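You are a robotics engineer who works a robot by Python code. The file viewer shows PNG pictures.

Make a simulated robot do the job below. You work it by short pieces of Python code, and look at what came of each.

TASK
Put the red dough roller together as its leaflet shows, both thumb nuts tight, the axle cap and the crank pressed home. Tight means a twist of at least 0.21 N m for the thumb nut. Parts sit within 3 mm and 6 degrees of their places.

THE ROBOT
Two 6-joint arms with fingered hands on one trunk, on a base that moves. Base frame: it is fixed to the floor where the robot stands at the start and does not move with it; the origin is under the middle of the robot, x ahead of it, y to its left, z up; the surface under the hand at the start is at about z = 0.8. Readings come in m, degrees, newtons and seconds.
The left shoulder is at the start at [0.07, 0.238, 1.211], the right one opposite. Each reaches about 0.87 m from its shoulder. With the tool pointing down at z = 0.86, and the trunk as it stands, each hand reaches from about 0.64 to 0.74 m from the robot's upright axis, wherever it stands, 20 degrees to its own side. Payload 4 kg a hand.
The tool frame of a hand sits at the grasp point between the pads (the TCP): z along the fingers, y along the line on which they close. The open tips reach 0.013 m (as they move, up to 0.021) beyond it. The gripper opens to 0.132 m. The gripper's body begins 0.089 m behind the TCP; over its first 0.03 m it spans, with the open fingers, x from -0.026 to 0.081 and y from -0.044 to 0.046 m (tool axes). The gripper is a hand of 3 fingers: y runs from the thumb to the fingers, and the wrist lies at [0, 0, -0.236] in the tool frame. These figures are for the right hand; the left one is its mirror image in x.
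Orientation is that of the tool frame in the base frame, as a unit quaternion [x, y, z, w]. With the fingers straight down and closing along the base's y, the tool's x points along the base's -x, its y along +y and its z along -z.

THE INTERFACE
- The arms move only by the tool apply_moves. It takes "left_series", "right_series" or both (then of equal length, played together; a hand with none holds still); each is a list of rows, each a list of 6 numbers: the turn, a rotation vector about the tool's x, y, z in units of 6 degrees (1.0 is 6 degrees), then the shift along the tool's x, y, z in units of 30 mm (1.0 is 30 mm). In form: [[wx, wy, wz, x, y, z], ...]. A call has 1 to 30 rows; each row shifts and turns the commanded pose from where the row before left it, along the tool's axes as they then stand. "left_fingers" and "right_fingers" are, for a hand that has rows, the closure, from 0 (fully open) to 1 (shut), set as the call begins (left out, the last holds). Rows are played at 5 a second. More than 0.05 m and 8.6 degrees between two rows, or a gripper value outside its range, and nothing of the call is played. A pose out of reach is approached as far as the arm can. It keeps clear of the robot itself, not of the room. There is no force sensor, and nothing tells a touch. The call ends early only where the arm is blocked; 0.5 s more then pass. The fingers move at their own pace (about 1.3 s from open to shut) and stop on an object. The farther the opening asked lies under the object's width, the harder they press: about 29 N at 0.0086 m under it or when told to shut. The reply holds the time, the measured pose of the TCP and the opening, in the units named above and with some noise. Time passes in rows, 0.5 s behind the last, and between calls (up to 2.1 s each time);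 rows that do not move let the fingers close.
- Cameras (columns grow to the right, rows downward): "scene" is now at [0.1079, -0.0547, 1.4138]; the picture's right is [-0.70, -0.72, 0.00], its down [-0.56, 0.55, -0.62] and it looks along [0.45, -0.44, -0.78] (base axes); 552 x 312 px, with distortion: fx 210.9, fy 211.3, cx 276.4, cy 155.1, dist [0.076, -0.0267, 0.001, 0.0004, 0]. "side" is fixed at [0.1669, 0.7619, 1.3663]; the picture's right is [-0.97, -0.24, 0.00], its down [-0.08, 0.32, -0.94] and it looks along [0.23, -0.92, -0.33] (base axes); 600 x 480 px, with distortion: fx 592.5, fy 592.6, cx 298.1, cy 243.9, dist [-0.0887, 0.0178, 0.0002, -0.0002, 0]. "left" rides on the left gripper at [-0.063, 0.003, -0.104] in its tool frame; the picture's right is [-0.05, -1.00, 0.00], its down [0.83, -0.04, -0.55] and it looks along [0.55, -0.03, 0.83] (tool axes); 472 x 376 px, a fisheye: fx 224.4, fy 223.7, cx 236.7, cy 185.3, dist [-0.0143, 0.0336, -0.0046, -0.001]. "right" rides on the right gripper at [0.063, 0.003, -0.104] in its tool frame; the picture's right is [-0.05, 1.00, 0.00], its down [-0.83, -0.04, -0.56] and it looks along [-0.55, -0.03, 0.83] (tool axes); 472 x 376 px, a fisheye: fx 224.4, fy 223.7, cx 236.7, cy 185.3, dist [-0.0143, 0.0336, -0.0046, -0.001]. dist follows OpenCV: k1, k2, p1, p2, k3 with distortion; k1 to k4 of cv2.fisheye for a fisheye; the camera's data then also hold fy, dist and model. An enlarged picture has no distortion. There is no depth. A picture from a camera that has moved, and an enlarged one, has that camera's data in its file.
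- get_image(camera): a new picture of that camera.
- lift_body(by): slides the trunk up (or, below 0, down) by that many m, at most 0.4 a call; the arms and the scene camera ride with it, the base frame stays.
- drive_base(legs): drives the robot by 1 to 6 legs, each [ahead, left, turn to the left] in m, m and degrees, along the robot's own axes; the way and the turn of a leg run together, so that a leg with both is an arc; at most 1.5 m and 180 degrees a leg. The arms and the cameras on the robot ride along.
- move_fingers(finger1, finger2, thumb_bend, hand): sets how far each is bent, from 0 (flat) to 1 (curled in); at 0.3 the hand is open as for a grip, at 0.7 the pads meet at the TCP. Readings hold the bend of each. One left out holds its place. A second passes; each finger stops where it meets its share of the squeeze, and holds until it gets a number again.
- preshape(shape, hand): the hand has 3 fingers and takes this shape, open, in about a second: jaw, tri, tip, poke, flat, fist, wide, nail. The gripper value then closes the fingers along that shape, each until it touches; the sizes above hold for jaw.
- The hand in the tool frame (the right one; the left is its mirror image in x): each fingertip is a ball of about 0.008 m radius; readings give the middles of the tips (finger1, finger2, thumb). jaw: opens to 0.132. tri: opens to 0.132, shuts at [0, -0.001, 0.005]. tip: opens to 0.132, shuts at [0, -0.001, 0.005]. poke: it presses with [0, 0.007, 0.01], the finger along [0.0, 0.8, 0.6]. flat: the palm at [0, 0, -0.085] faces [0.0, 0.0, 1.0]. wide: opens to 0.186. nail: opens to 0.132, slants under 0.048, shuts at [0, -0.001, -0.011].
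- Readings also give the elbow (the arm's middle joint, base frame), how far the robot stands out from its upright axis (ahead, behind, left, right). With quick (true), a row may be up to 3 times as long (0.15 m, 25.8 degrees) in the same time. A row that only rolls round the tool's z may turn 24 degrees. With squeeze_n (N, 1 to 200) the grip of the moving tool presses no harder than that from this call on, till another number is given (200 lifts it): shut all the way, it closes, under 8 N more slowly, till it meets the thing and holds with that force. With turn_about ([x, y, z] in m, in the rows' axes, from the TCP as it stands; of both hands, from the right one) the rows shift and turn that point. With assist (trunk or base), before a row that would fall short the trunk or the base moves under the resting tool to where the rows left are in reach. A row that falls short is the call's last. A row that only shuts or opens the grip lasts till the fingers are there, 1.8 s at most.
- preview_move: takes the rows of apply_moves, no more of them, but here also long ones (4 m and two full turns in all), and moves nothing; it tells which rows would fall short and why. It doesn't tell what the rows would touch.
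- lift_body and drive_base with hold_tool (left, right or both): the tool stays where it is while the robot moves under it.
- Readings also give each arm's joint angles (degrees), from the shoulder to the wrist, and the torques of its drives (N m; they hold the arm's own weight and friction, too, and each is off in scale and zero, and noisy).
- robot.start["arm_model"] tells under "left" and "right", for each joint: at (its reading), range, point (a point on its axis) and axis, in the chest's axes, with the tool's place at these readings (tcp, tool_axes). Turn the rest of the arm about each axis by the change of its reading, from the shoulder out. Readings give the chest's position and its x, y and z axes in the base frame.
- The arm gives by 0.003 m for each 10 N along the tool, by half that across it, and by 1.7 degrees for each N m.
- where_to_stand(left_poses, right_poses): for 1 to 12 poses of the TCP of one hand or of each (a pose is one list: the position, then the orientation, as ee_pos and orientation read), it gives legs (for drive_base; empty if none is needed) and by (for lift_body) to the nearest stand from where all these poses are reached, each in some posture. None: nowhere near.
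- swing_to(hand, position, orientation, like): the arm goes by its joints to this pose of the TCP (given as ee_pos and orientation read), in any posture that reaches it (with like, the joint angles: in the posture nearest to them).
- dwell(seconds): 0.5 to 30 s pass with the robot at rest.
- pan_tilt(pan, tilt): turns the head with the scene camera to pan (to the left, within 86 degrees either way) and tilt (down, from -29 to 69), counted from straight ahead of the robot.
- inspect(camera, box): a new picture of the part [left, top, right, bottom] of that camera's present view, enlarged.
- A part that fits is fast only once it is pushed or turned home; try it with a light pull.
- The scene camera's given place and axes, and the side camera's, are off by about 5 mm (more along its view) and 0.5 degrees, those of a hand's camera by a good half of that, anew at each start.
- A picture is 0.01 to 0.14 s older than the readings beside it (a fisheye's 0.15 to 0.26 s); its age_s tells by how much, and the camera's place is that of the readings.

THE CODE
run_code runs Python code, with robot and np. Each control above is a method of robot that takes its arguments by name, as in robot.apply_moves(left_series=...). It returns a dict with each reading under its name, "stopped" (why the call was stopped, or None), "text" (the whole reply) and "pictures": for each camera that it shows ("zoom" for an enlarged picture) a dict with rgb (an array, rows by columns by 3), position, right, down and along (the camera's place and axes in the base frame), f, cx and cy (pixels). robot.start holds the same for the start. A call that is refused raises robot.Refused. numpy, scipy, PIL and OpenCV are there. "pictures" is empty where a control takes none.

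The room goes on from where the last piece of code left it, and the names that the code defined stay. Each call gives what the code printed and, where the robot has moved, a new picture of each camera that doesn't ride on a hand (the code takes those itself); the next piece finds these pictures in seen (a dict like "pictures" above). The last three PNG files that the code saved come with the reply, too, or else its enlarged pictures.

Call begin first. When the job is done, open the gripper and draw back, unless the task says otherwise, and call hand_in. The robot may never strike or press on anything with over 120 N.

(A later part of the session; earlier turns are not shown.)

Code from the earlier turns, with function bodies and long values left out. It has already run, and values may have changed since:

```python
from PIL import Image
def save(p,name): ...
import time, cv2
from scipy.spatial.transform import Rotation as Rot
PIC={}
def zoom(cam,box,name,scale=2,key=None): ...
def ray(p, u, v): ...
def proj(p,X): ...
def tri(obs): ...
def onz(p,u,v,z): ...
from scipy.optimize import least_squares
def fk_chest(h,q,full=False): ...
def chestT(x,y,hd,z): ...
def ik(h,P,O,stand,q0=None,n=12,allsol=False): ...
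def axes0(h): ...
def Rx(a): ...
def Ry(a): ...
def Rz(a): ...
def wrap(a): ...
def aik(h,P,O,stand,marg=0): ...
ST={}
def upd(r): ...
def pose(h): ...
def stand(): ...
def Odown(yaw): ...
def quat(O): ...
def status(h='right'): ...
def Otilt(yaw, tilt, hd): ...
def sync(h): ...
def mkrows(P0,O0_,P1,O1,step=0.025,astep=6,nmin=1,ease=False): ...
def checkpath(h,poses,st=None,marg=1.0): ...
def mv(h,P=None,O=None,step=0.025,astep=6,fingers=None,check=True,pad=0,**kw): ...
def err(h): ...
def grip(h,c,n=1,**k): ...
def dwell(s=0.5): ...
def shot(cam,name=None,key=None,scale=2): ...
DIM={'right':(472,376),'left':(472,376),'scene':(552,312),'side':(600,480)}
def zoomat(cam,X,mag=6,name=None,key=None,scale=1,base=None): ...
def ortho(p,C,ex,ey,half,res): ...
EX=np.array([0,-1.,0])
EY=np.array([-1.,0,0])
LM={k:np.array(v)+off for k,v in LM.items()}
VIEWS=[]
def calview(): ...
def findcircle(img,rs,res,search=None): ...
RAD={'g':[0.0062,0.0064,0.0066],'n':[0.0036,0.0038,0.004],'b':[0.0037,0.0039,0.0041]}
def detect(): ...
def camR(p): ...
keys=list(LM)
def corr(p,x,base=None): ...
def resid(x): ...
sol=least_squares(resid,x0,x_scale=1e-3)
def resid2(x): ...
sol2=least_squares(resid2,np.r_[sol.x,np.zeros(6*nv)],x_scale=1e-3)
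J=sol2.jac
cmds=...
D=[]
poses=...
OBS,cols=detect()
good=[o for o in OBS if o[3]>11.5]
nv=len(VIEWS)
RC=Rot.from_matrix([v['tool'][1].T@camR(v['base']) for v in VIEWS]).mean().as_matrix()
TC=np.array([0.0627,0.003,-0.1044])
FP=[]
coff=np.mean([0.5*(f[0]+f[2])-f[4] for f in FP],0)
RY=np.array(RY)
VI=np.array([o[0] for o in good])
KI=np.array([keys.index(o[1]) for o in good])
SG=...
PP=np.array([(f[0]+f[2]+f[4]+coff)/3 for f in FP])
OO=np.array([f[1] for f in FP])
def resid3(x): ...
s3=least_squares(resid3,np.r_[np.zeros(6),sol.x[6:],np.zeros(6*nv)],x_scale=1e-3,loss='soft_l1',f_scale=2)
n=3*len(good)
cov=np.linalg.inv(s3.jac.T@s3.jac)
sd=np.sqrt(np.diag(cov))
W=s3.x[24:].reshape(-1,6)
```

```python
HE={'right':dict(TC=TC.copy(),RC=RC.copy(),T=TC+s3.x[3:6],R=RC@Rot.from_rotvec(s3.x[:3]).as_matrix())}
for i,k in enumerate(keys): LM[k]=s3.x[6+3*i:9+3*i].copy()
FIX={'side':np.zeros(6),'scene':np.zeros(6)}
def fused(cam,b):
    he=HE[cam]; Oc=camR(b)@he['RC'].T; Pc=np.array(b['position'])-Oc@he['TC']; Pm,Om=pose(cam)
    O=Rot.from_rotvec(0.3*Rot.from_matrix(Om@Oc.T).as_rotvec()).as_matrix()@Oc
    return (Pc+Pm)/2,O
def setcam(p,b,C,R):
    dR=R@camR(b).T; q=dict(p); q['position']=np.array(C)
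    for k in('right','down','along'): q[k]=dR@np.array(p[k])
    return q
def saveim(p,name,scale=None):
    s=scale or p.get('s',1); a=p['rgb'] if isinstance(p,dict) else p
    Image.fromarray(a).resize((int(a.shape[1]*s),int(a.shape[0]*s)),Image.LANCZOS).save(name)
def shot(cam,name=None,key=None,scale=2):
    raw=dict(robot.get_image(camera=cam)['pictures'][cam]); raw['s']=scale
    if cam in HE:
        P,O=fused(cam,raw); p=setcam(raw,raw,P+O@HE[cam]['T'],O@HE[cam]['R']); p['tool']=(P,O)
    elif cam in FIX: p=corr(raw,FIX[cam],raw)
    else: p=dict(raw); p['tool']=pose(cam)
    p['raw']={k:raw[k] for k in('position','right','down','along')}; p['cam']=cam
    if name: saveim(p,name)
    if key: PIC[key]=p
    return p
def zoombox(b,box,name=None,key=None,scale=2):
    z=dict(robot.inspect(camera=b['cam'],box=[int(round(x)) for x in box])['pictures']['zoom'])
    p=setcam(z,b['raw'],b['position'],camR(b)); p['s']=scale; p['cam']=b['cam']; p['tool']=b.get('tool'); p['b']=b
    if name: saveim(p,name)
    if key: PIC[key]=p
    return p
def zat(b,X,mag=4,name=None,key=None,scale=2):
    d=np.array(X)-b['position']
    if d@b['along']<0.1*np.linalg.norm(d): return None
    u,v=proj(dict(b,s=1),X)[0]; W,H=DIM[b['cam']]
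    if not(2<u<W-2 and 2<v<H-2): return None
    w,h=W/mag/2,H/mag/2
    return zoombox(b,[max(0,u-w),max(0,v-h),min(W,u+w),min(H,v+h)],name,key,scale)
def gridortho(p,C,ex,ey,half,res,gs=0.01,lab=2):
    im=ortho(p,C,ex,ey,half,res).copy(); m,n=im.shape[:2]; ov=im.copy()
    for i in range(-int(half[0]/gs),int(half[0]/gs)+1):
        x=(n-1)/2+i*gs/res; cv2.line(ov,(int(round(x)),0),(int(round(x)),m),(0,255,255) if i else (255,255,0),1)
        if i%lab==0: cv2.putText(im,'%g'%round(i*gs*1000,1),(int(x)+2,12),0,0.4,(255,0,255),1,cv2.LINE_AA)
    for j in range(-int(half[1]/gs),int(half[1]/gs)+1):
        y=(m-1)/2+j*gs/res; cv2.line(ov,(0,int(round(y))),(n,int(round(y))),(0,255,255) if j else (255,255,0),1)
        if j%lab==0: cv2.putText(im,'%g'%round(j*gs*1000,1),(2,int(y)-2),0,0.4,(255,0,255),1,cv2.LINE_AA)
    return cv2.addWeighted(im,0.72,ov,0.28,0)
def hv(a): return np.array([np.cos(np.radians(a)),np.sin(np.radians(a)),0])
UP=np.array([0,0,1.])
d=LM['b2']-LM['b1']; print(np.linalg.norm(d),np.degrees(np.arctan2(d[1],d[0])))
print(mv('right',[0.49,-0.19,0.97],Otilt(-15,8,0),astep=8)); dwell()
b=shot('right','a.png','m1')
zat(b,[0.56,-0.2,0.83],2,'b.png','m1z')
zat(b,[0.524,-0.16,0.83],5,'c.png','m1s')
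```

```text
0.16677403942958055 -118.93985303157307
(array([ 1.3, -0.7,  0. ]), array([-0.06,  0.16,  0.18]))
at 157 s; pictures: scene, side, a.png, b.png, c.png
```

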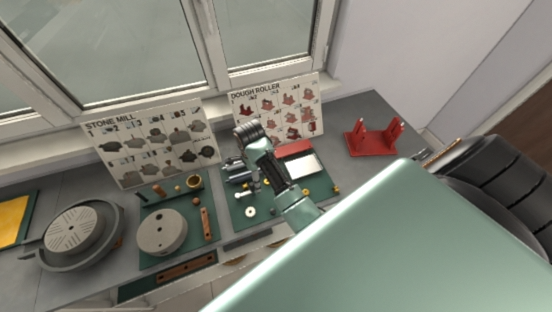

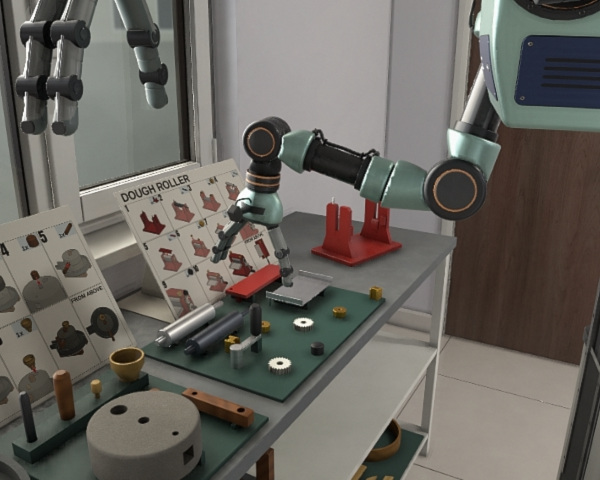

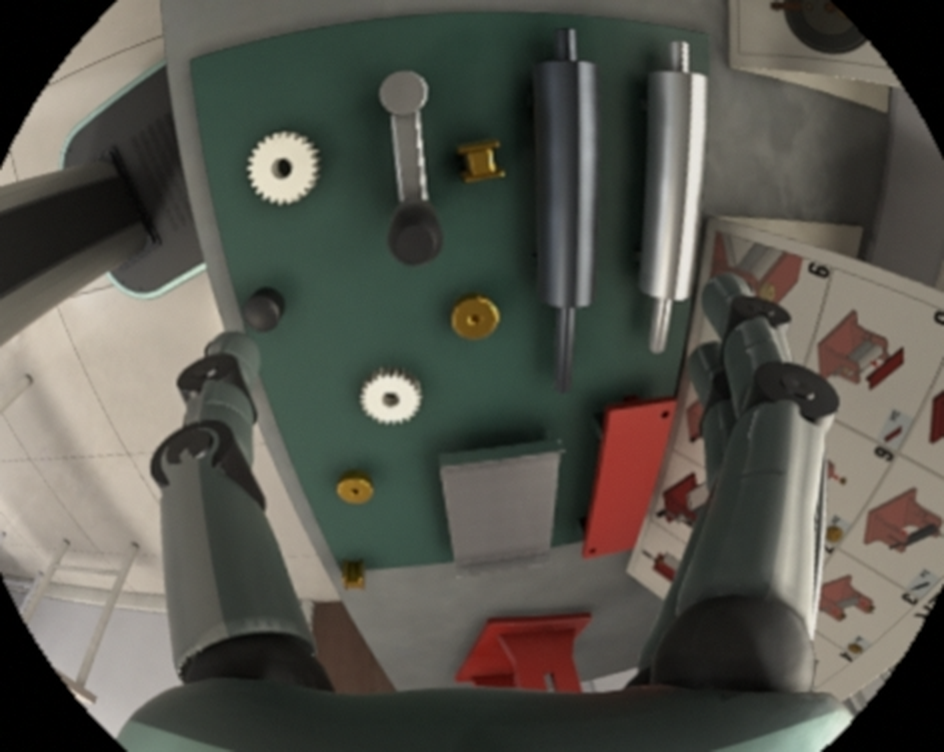

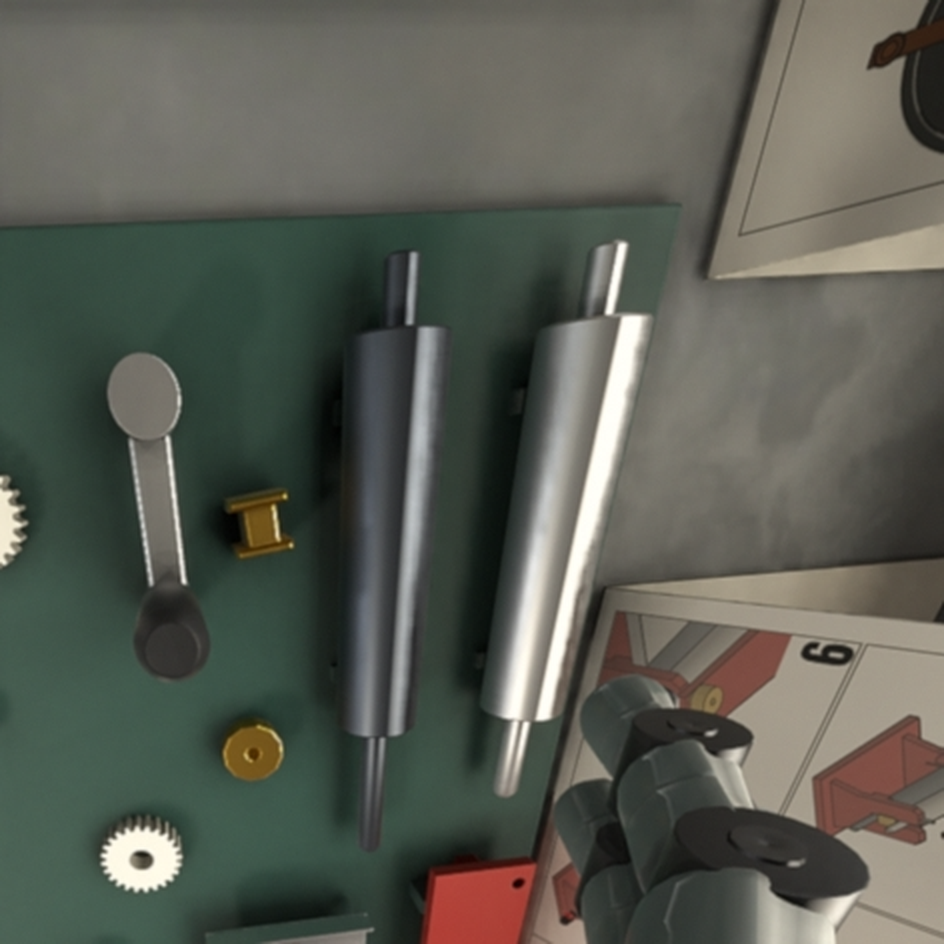

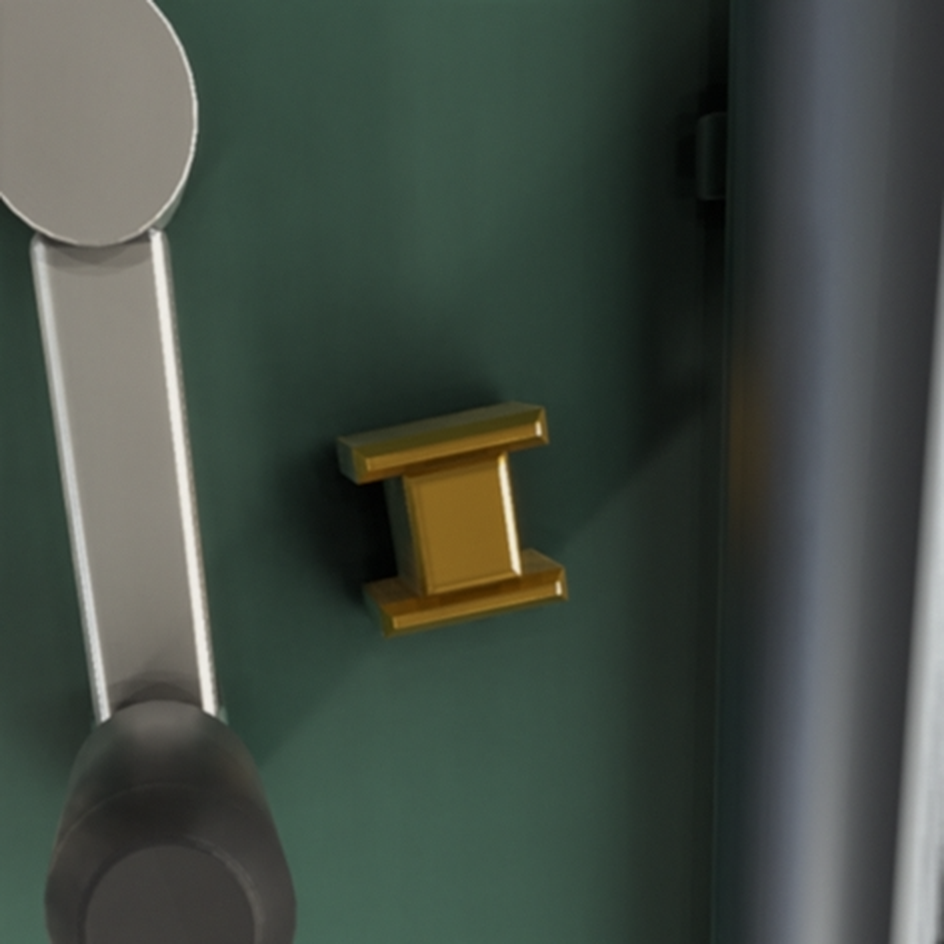

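```python
bs=shot('side'); SOBS=[]; ims=[]
for k,X in LM.items():
    p=zat(bs,X,6,scale=1)
    # coarse then fine
    im=ortho(p,X,EX,EY,(0.035,0.035),0.0004)
    s,i,j,r=findcircle(im,RAD[k[0]],0.0004,0.03)
    Xf=X+(i-87)*0.0004*EX+(j-87)*0.0004*EY
    cv2.circle(im,(int(i*16),int(j*16)),int(r/0.0004*16),(0,255,255),1,cv2.LINE_AA,4); ims.append(im)
    SOBS.append((X.copy(),ray(p,*proj(p,Xf)[0])[1])); print(k,(Xf-X)*1000,s)
Image.fromarray(np.hstack(ims)).save('a.png')
zat(bs,[0.50,-0.43,0.83],3.5,'b.png','d2')
zat(bs,[0.34,-0.37,0.82],4,'c.png','d3')
```

```text
g1 [ 3.5502 -3.986   0.    ] 24.383093
g2 [ 3.5615 -4.4488  0.    ] 23.425285
n1 [ 4.7141 -4.0599  0.    ] 14.248984
b1 [ 5.4598 -7.8582  0.    ] 16.161638
n2 [ 3.3294 -4.6358  0.    ] 13.320893
b2 [-11.5835 -20.5024   0.    ] 9.020404
at 157 s; pictures: a.png, b.png, c.png
```

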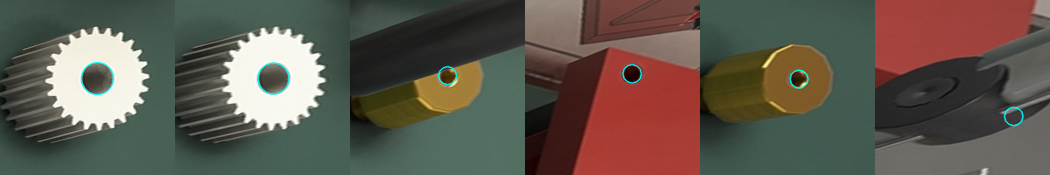

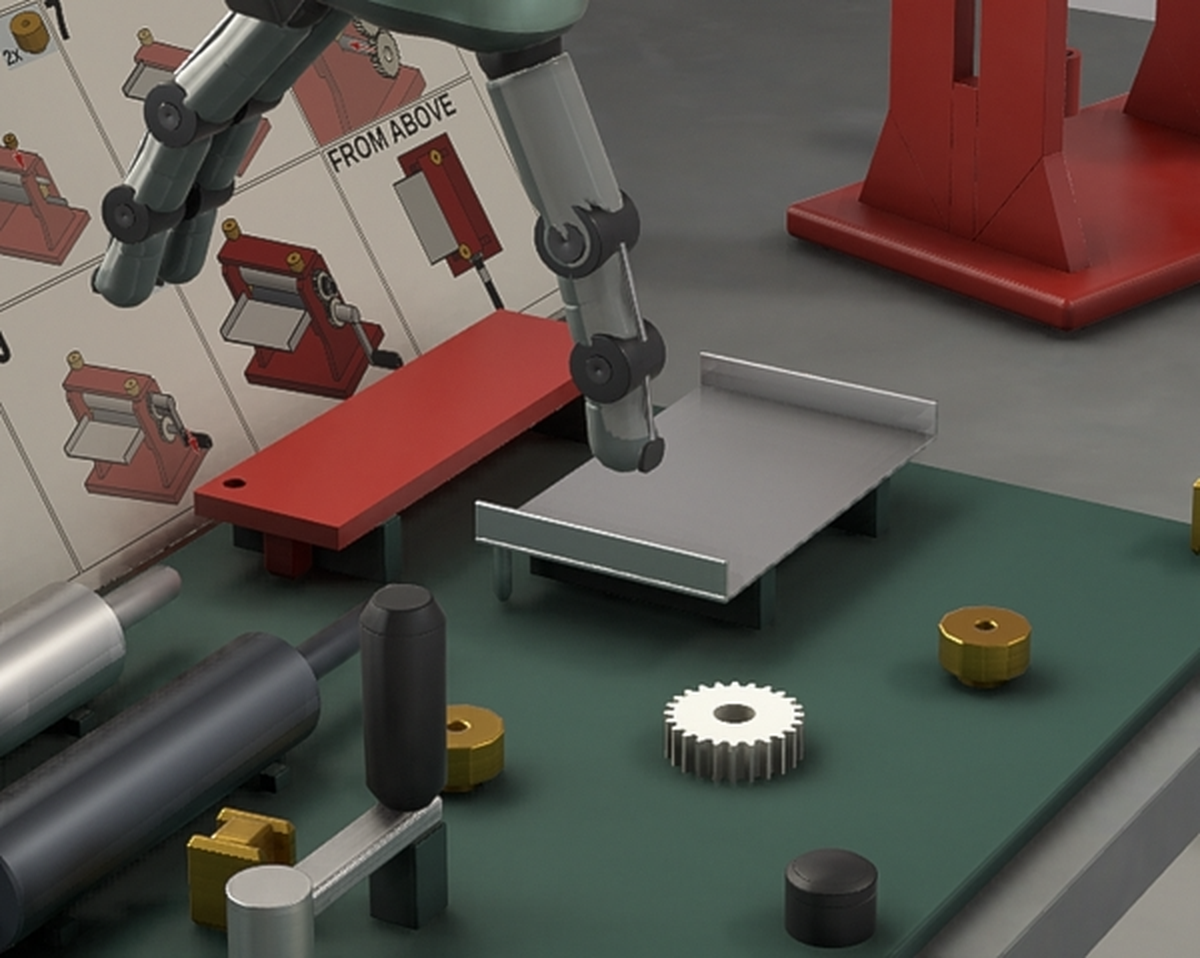

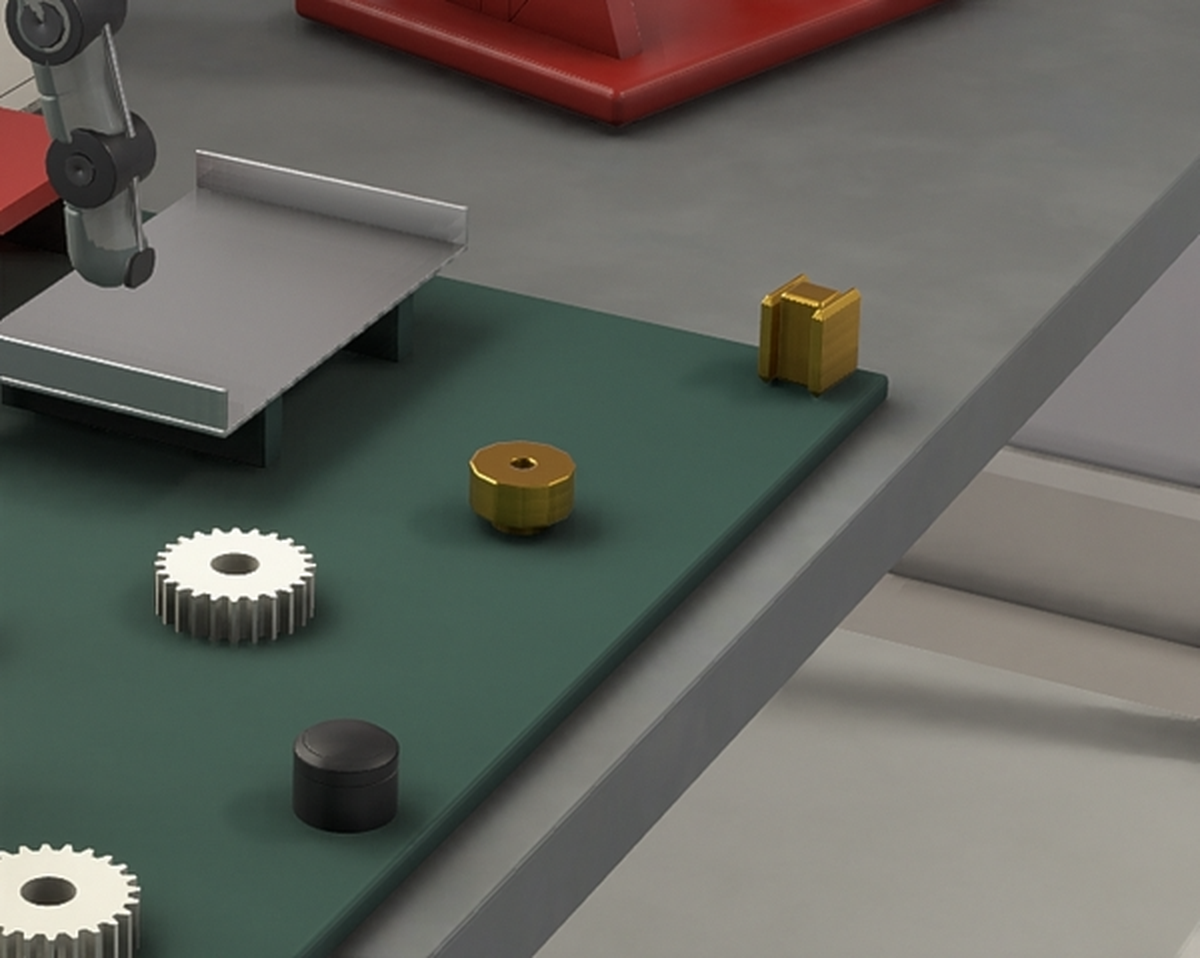

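```python
SRAW=bs['raw']; SOBS=SOBS[:5]
def fitside():
    Rb=camR(SRAW)
    def f(x):
        dR=Rb@Rot.from_rotvec(x[:3]).as_matrix()@Rb.T; C=SRAW['position']+Rb@x[3:]
        out=[]
        for X,d in SOBS:
            e=X-C; L=np.linalg.norm(e); out.append((e/L-dR@d)*L/0.0003)
        return np.r_[np.concatenate(out),np.degrees(x[:3])/0.5,x[3:]/np.array([0.005,0.005,0.01])]
    s=least_squares(f,np.zeros(6),x_scale=1e-3); print(np.degrees(s.x[:3]),s.x[3:]*1000,(s.fun[:-6].reshape(-1,3)*0.3).round(2))
    FIX['side']=s.x
fitside()
def fixs(p):
    # apply present side correction to a picture taken with none
    return corr(p,FIX['side'],SRAW)
D1=fixs(PIC['d1']); D2=fixs(PIC['d2']); D3=fixs(PIC['d3']); M=PIC['m1z']
for n,a,b in [('crankhub',(145,396),(571,556)),('crankgrip',(172,650),(734,202)),('darkshort',(402,255),(143,602)),('spacer',(261,524),(536,486)),('silverlong',(506,792),(448,180))]:
    print(n,tri([(M,*a),(D1,*b)]))
print('gear bottom',[onz(D3,235,643,z) for z in(0.806,0.808)], 'gear top',onz(D3,235,600,0.82))
Lh=hv(75.2); Nh=hv(-14.8)
Image.fromarray(gridortho(M,[0.575,-0.2,0.828],-Lh,-Nh,(0.14,0.11),0.00022)).save('a.png')
```

```text
[-0.103   0.0784 -0.242 ] [0.207  0.447  1.8525] [[ 0.24  0.18 -0.18]
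 [ 0.14 -0.    0.08]
 [-0.59 -0.37  0.34]
 [ 0.21  0.16 -0.17]
 [-0.01  0.02 -0.06]]
crankhub (array([ 0.4977, -0.1119,  0.8474]), [0.4, 0.4])
crankgrip (array([ 0.4809, -0.1736,  0.902 ]), [0.2, 0.2])
darkshort (array([ 0.5898, -0.1015,  0.8291]), [0.1, 0.1])
spacer (array([ 0.5227, -0.1588,  0.8357]), [0.1, 0.1])
silverlong (array([ 0.6052, -0.3175,  0.8278]), [0.6, 0.6])
gear bottom [array([ 0.4139, -0.2731,  0.806 ]), array([ 0.413 , -0.2694,  0.808 ])] gear top [ 0.4132 -0.2696  0.82  ]
at 157 s; pictures: a.png
```

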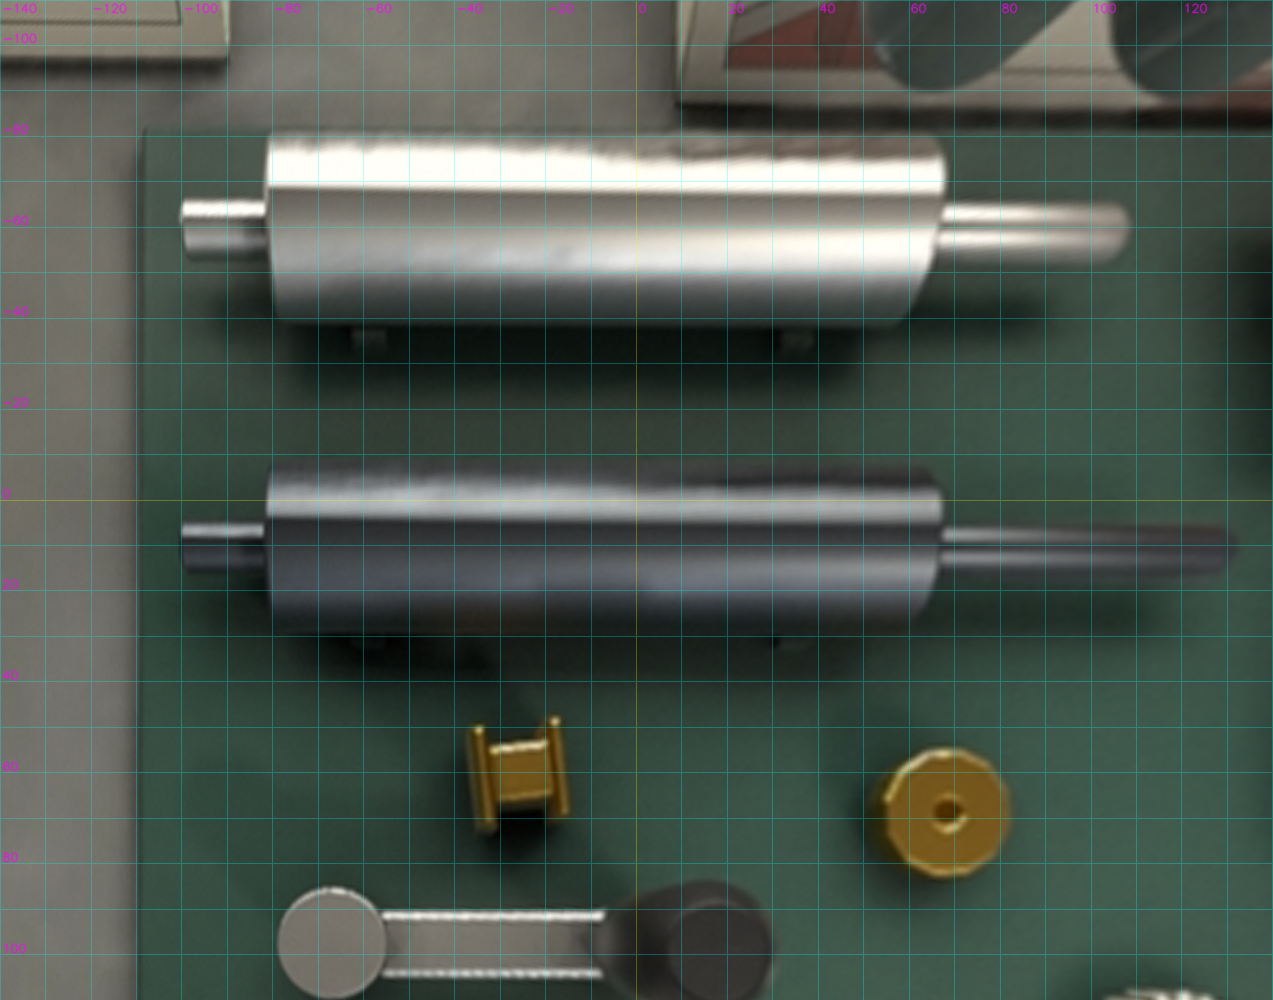

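```python
def goto(x,y,hd,**kw):
    x0,y0,h0,_=stand()
    d=Rz(np.radians(-h0))@np.array([x-x0,y-y0,0]); dh=wrap(hd-h0)
    # arc: body-frame constant velocity
    th=np.radians(dh)
    if abs(th)>1e-3:
        V=np.array([[np.sin(th),-(1-np.cos(th))],[1-np.cos(th),np.sin(th)]])/th; d[:2]=np.linalg.solve(V,d[:2])
    r=upd(robot.drive_base(legs=[[float(d[0]),float(d[1]),float(dh)]],**kw))
    dwell(0.5)
    sync('right'); sync('left'); print('stand',stand())
def TB(n,l): return (n*Nh+l*Lh)[:2]
mv('right',[0.42,-0.30,1.02],Otilt(0,12,0),astep=8)
goto(*TB(0.01,-0.15),-14.8)
goto(*TB(0.05,-0.40),-14.8)
status(); print(ST['stands out'])
b=shot('right','a.png')
```

```text
stand (-0.0305, -0.1455, -15.1, 1.4503)
stand (-0.0522, -0.3987, -15.1, 1.4487)
right P [ 0.2799 -0.794   1.0207] x [ 0.2584  0.966  -0.0047] y [ 0.9464 -0.2521  0.2021] z [ 0.194  -0.0567 -0.9794] 
  q [-4.6, 19.4, 0.0, 121.2, 18.9, -103.1, 10.3] w 0.1315 stand (-0.0522, -0.3987, -15.1, 1.4487)
[0.504, 0.267, 0.516, 0.408]
at 165 s; pictures: scene, side, a.png
```

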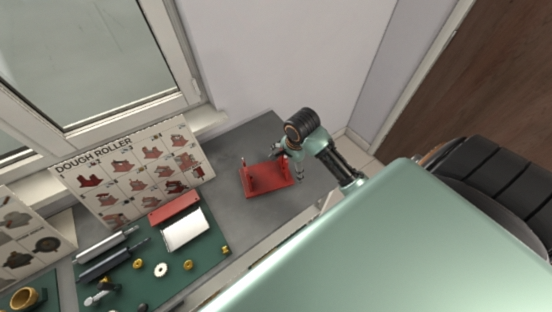

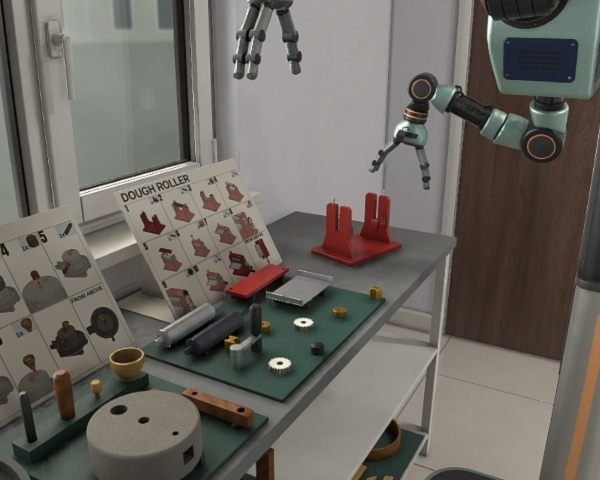

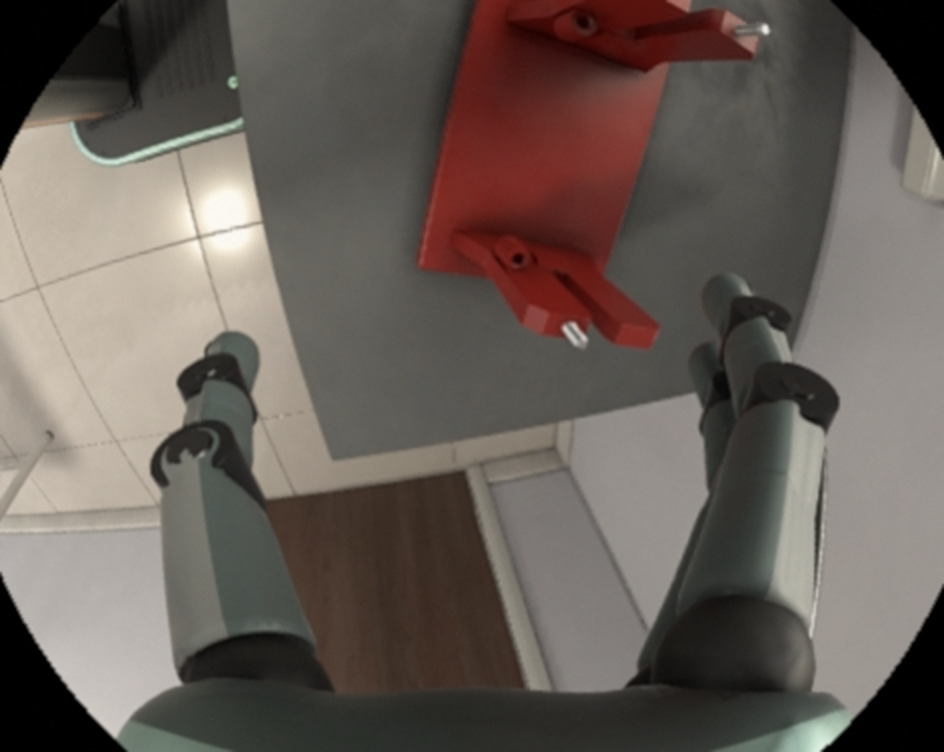

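```python
FC=np.array([0.385,-0.797,0.8]); FU=hv(-120.4); FV=hv(149.6)
def look(h,P,O,tg,key,mag=1.8,name=None,astep=8):
    mv(h,P,O,astep=astep); dwell(0.5); b=shot(h,key=key+'b')
    for i,(X,m) in enumerate(tg): zat(b,X,m,name if i==0 else None,key+('' if i==0 else str(i)))
    return b
near=FC-0.08*FU+UP*0.13; far=FC+0.08*FU+UP*0.13
tg=[(FC+UP*0.1,1.7),(near,3.5),(far,3.5)]
look('right',FC+UP*0.22-0.01*FU,Otilt(-30.4,5,-15),tg,'f1',name='a.png')
look('right',FC+UP*0.21+0.07*FV,Otilt(59.6,12,-30),tg,'f2',name='b.png')
look('right',FC+UP*0.22+0.02*FU,Otilt(140,5,-15),tg,'f3',name='c.png')
status()
```

```text
right P [ 0.3744 -0.814   1.0204] x [-0.6417 -0.7659 -0.0398] y [-0.762   0.6426 -0.0802] z [ 0.087  -0.0212 -0.996 ] 
  q [17.4, 10.6, 0.0, 96.0, 11.0, -107.9, -153.5] w 0.1315 stand (-0.0522, -0.3987, -15.1, 1.4498)
at 173 s; pictures: scene, side, a.png, b.png, c.png
```

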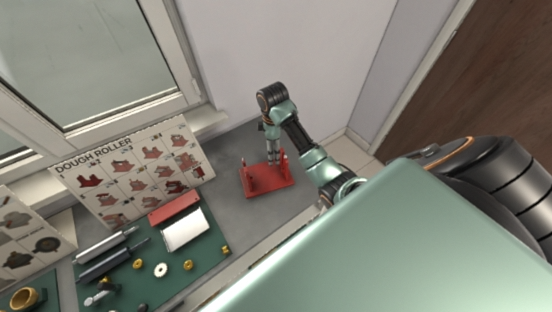

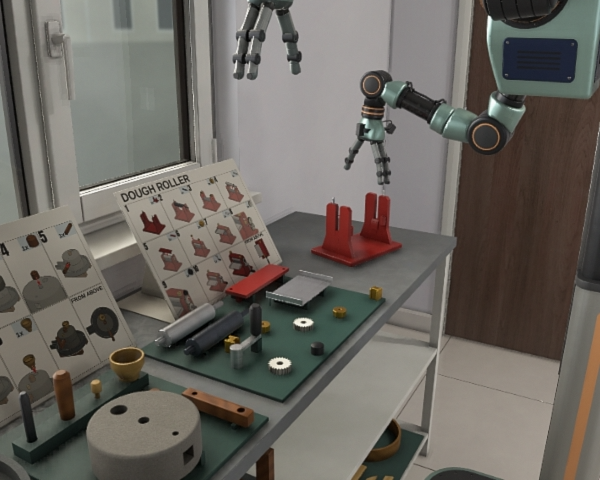

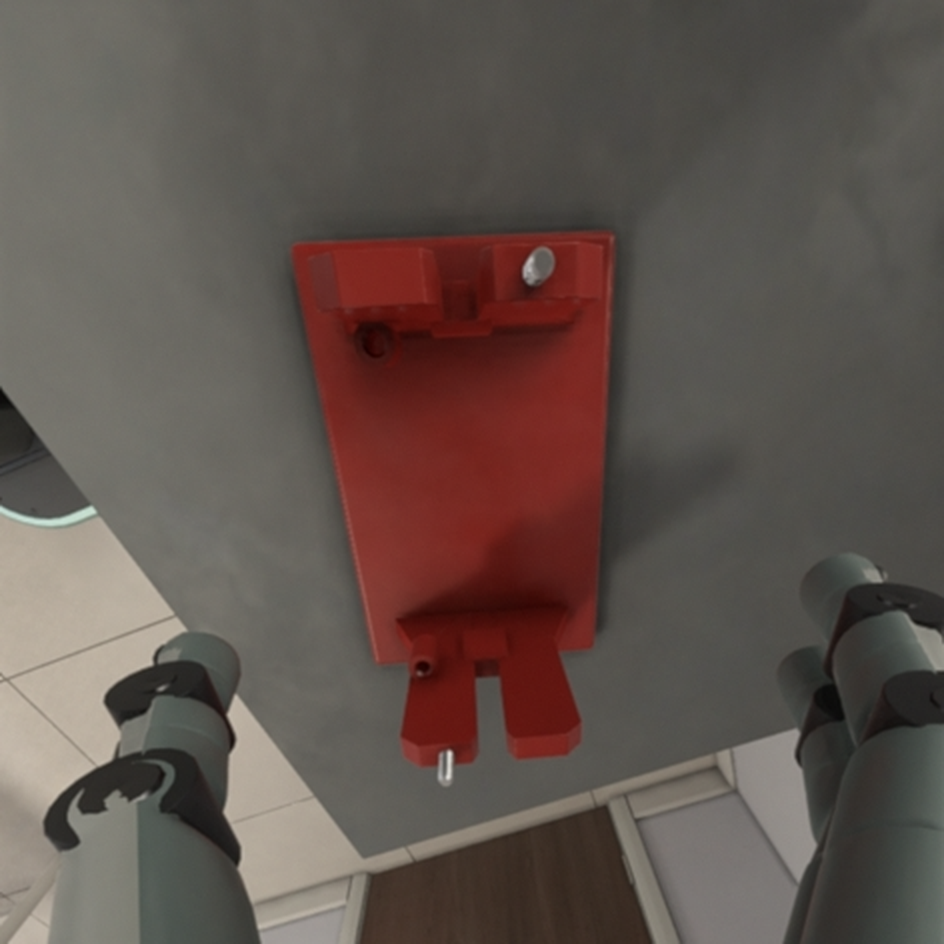

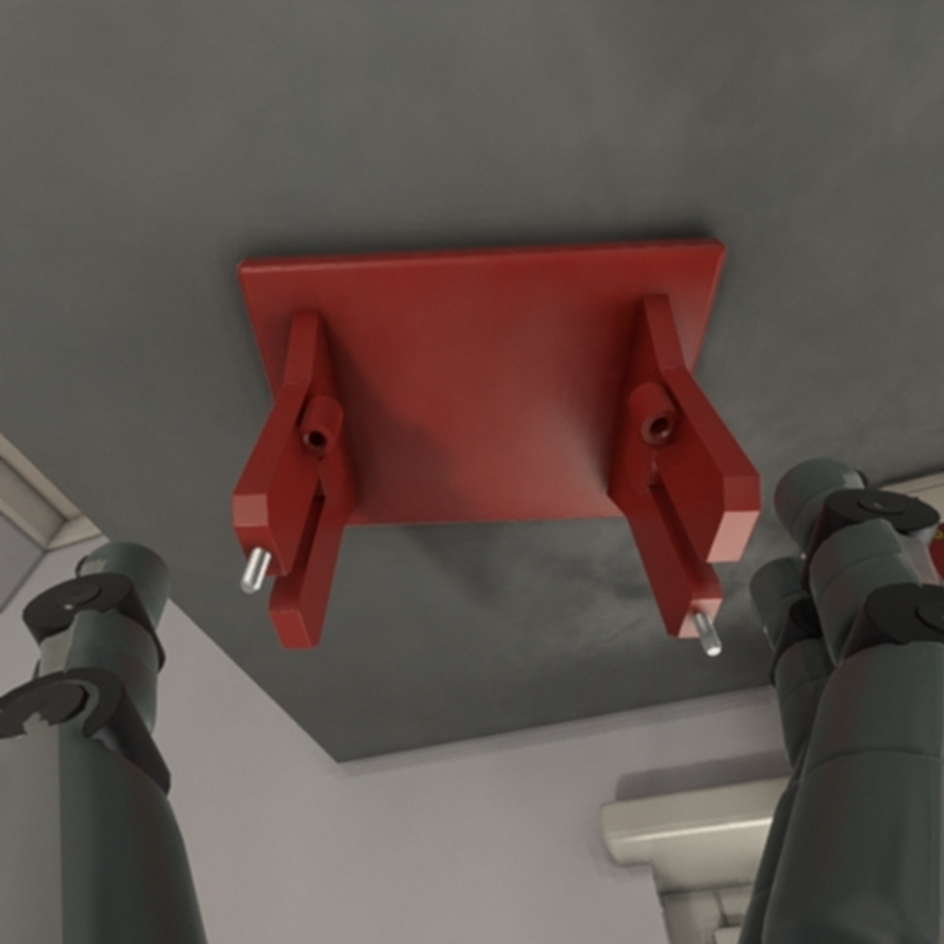

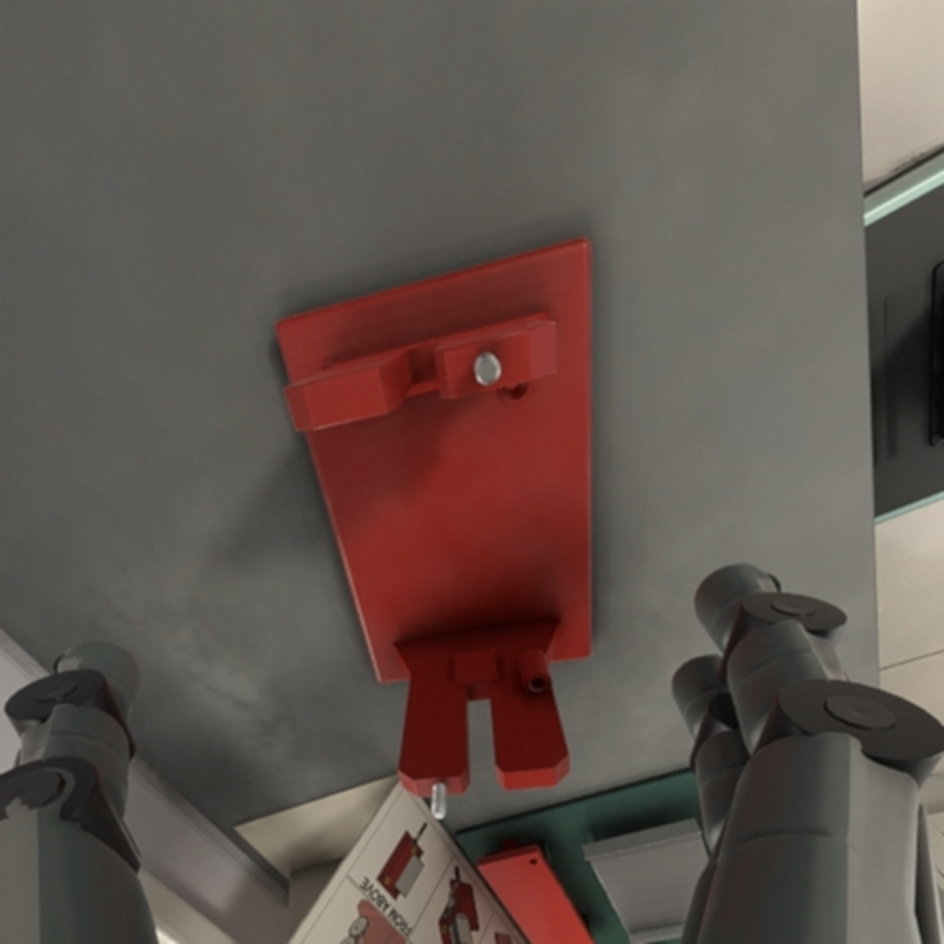

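```python
f1,f2,f3=PIC['f1'],PIC['f2'],PIC['f3']; D0=fixs(PIC['d0'])
T={}
for n,o in {'sn':[(f1,540,264),(f2,713,650),(f3,439,814)],'sf':[(f1,445,780),(f2,249,586),(f3,487,369)],'kn':[(f1,375,343),(f2,659,427),(f3,539,684)],'kf':[(f1,423,666),(f2,316,438)],
 'nt':[(f1,294,246),(f2,722,245),(f3,590,656)],'ft':[(f1,376,661),(f2,240,266),(f3,588,240)],'nb':[(f1,613,234),(f3,379,682)],'fb':[(f1,594,646),(f3,278,326)]}.items():
    T[n],e=tri(o); print(n,T[n],e)
print('side check',proj(D0,[T['sn'],T['sf'],T['kf'],T['nt'],T['nb'],T['ft']]))
d=T['sf']-T['sn']; print(np.linalg.norm(d),np.degrees(np.arctan2(d[1],d[0])))
for a,b_ in(('kf','kn'),('ft','nt'),('fb','nb')):
    d=T[a]-T[b_]; print(np.linalg.norm(d),np.degrees(np.arctan2(d[1],d[0])))
FC=(T['sn']+T['sf'])/2; FC[2]=0.8; print(FC)
FU=hv(-120.3); FV=hv(149.7)
for n in T: print(n,((T[n]-FC)@np.stack([FU,FV,UP],1)*1000).round(1))
```

```text
sn [ 0.4443 -0.7274  0.9667] [0.5, 0.4, 0.6]
sf [ 0.3255 -0.8445  0.9653] [0.5, 0.3, 0.5]
kn [ 0.3936 -0.7106  0.8951] [1.1, 0.8, 1.3]
kf [ 0.3221 -0.828   0.8923] [0.3, 0.3]
nt [ 0.3797 -0.6546  0.8132] [1.5, 1.3, 1.7]
ft [ 0.2656 -0.8391  0.8122] [0.6, 0.4, 0.9]
nb [ 0.505  -0.7316  0.8141] [0.4, 0.4]
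fb [ 0.3919 -0.9164  0.8124] [1.4, 1.4]
side check [[ 341.85    156.0265]
 [ 875.1621   80.5539]
 [ 866.4426  367.3047]
 [ 531.4658  859.9487]
 [ 100.2602  707.8991]
 [1068.7615  660.4788]]
0.1668920349261592 -135.4250755261755
0.1374924570513583 -121.36040329325714
0.21690735046748272 -121.73973867612847
0.2167246348461265 -121.45792216680272
[ 0.3849 -0.7859  0.8   ]
sn [-80.6 -21.8 166.7]
sf [ 80.6  21.8 165.3]
kn [-69.4  30.4  95.1]
kf [68.  33.  92.3]
nt [-110.7   70.8   13.2]
ft [106.1  76.2  12.2]
nb [-107.5  -76.3   14.1]
fb [109.2 -71.9  12.4]
at 173 s; pictures: none, as the robot has not moved
```

```python
FR={'c':np.array([0.3849,-0.7859,0.8]),'yaw':-121.5}
def FRm(): return Rz(np.radians(FR['yaw']))
def FW(x,y=None,z=None):
    v=np.array(x,float) if y is None else np.array([x,y,z],float)
    return FR['c']+(v*1e-3)@FRm().T
def FL(X): return (np.array(X)-FR['c'])@FRm()*1e3
fx,fy,fz=FRm().T
a=gridortho(D0,FW(-87,0,100),-fy,-UP,(0.065,0.075),0.00018,0.01,1)
b_=gridortho(D0,FW(75,0,100),-fy,-UP,(0.065,0.075),0.00018,0.01,1)
Image.fromarray(np.hstack([a,b_])).save('a.png')
a=gridortho(PIC['f11'],FW(-81,0,148),-fy,fx,(0.045,0.02),0.00008,0.005,1)
b_=gridortho(PIC['f32'],FW(81,0,148),-fy,fx,(0.045,0.02),0.00008,0.005,1)
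Image.fromarray(np.vstack([a,b_])).save('b.png')
a=gridortho(PIC['f12'],FW(75,0,110),-fy,-UP,(0.045,0.06),0.00014,0.01,1)
b_=gridortho(PIC['f31'],FW(-75,0,110),-fy,-UP,(0.045,0.06),0.00014,0.01,1)
Image.fromarray(np.hstack([a,b_])).save('c.png')
```

```text
at 173 s; pictures: a.png, b.png, c.png
```

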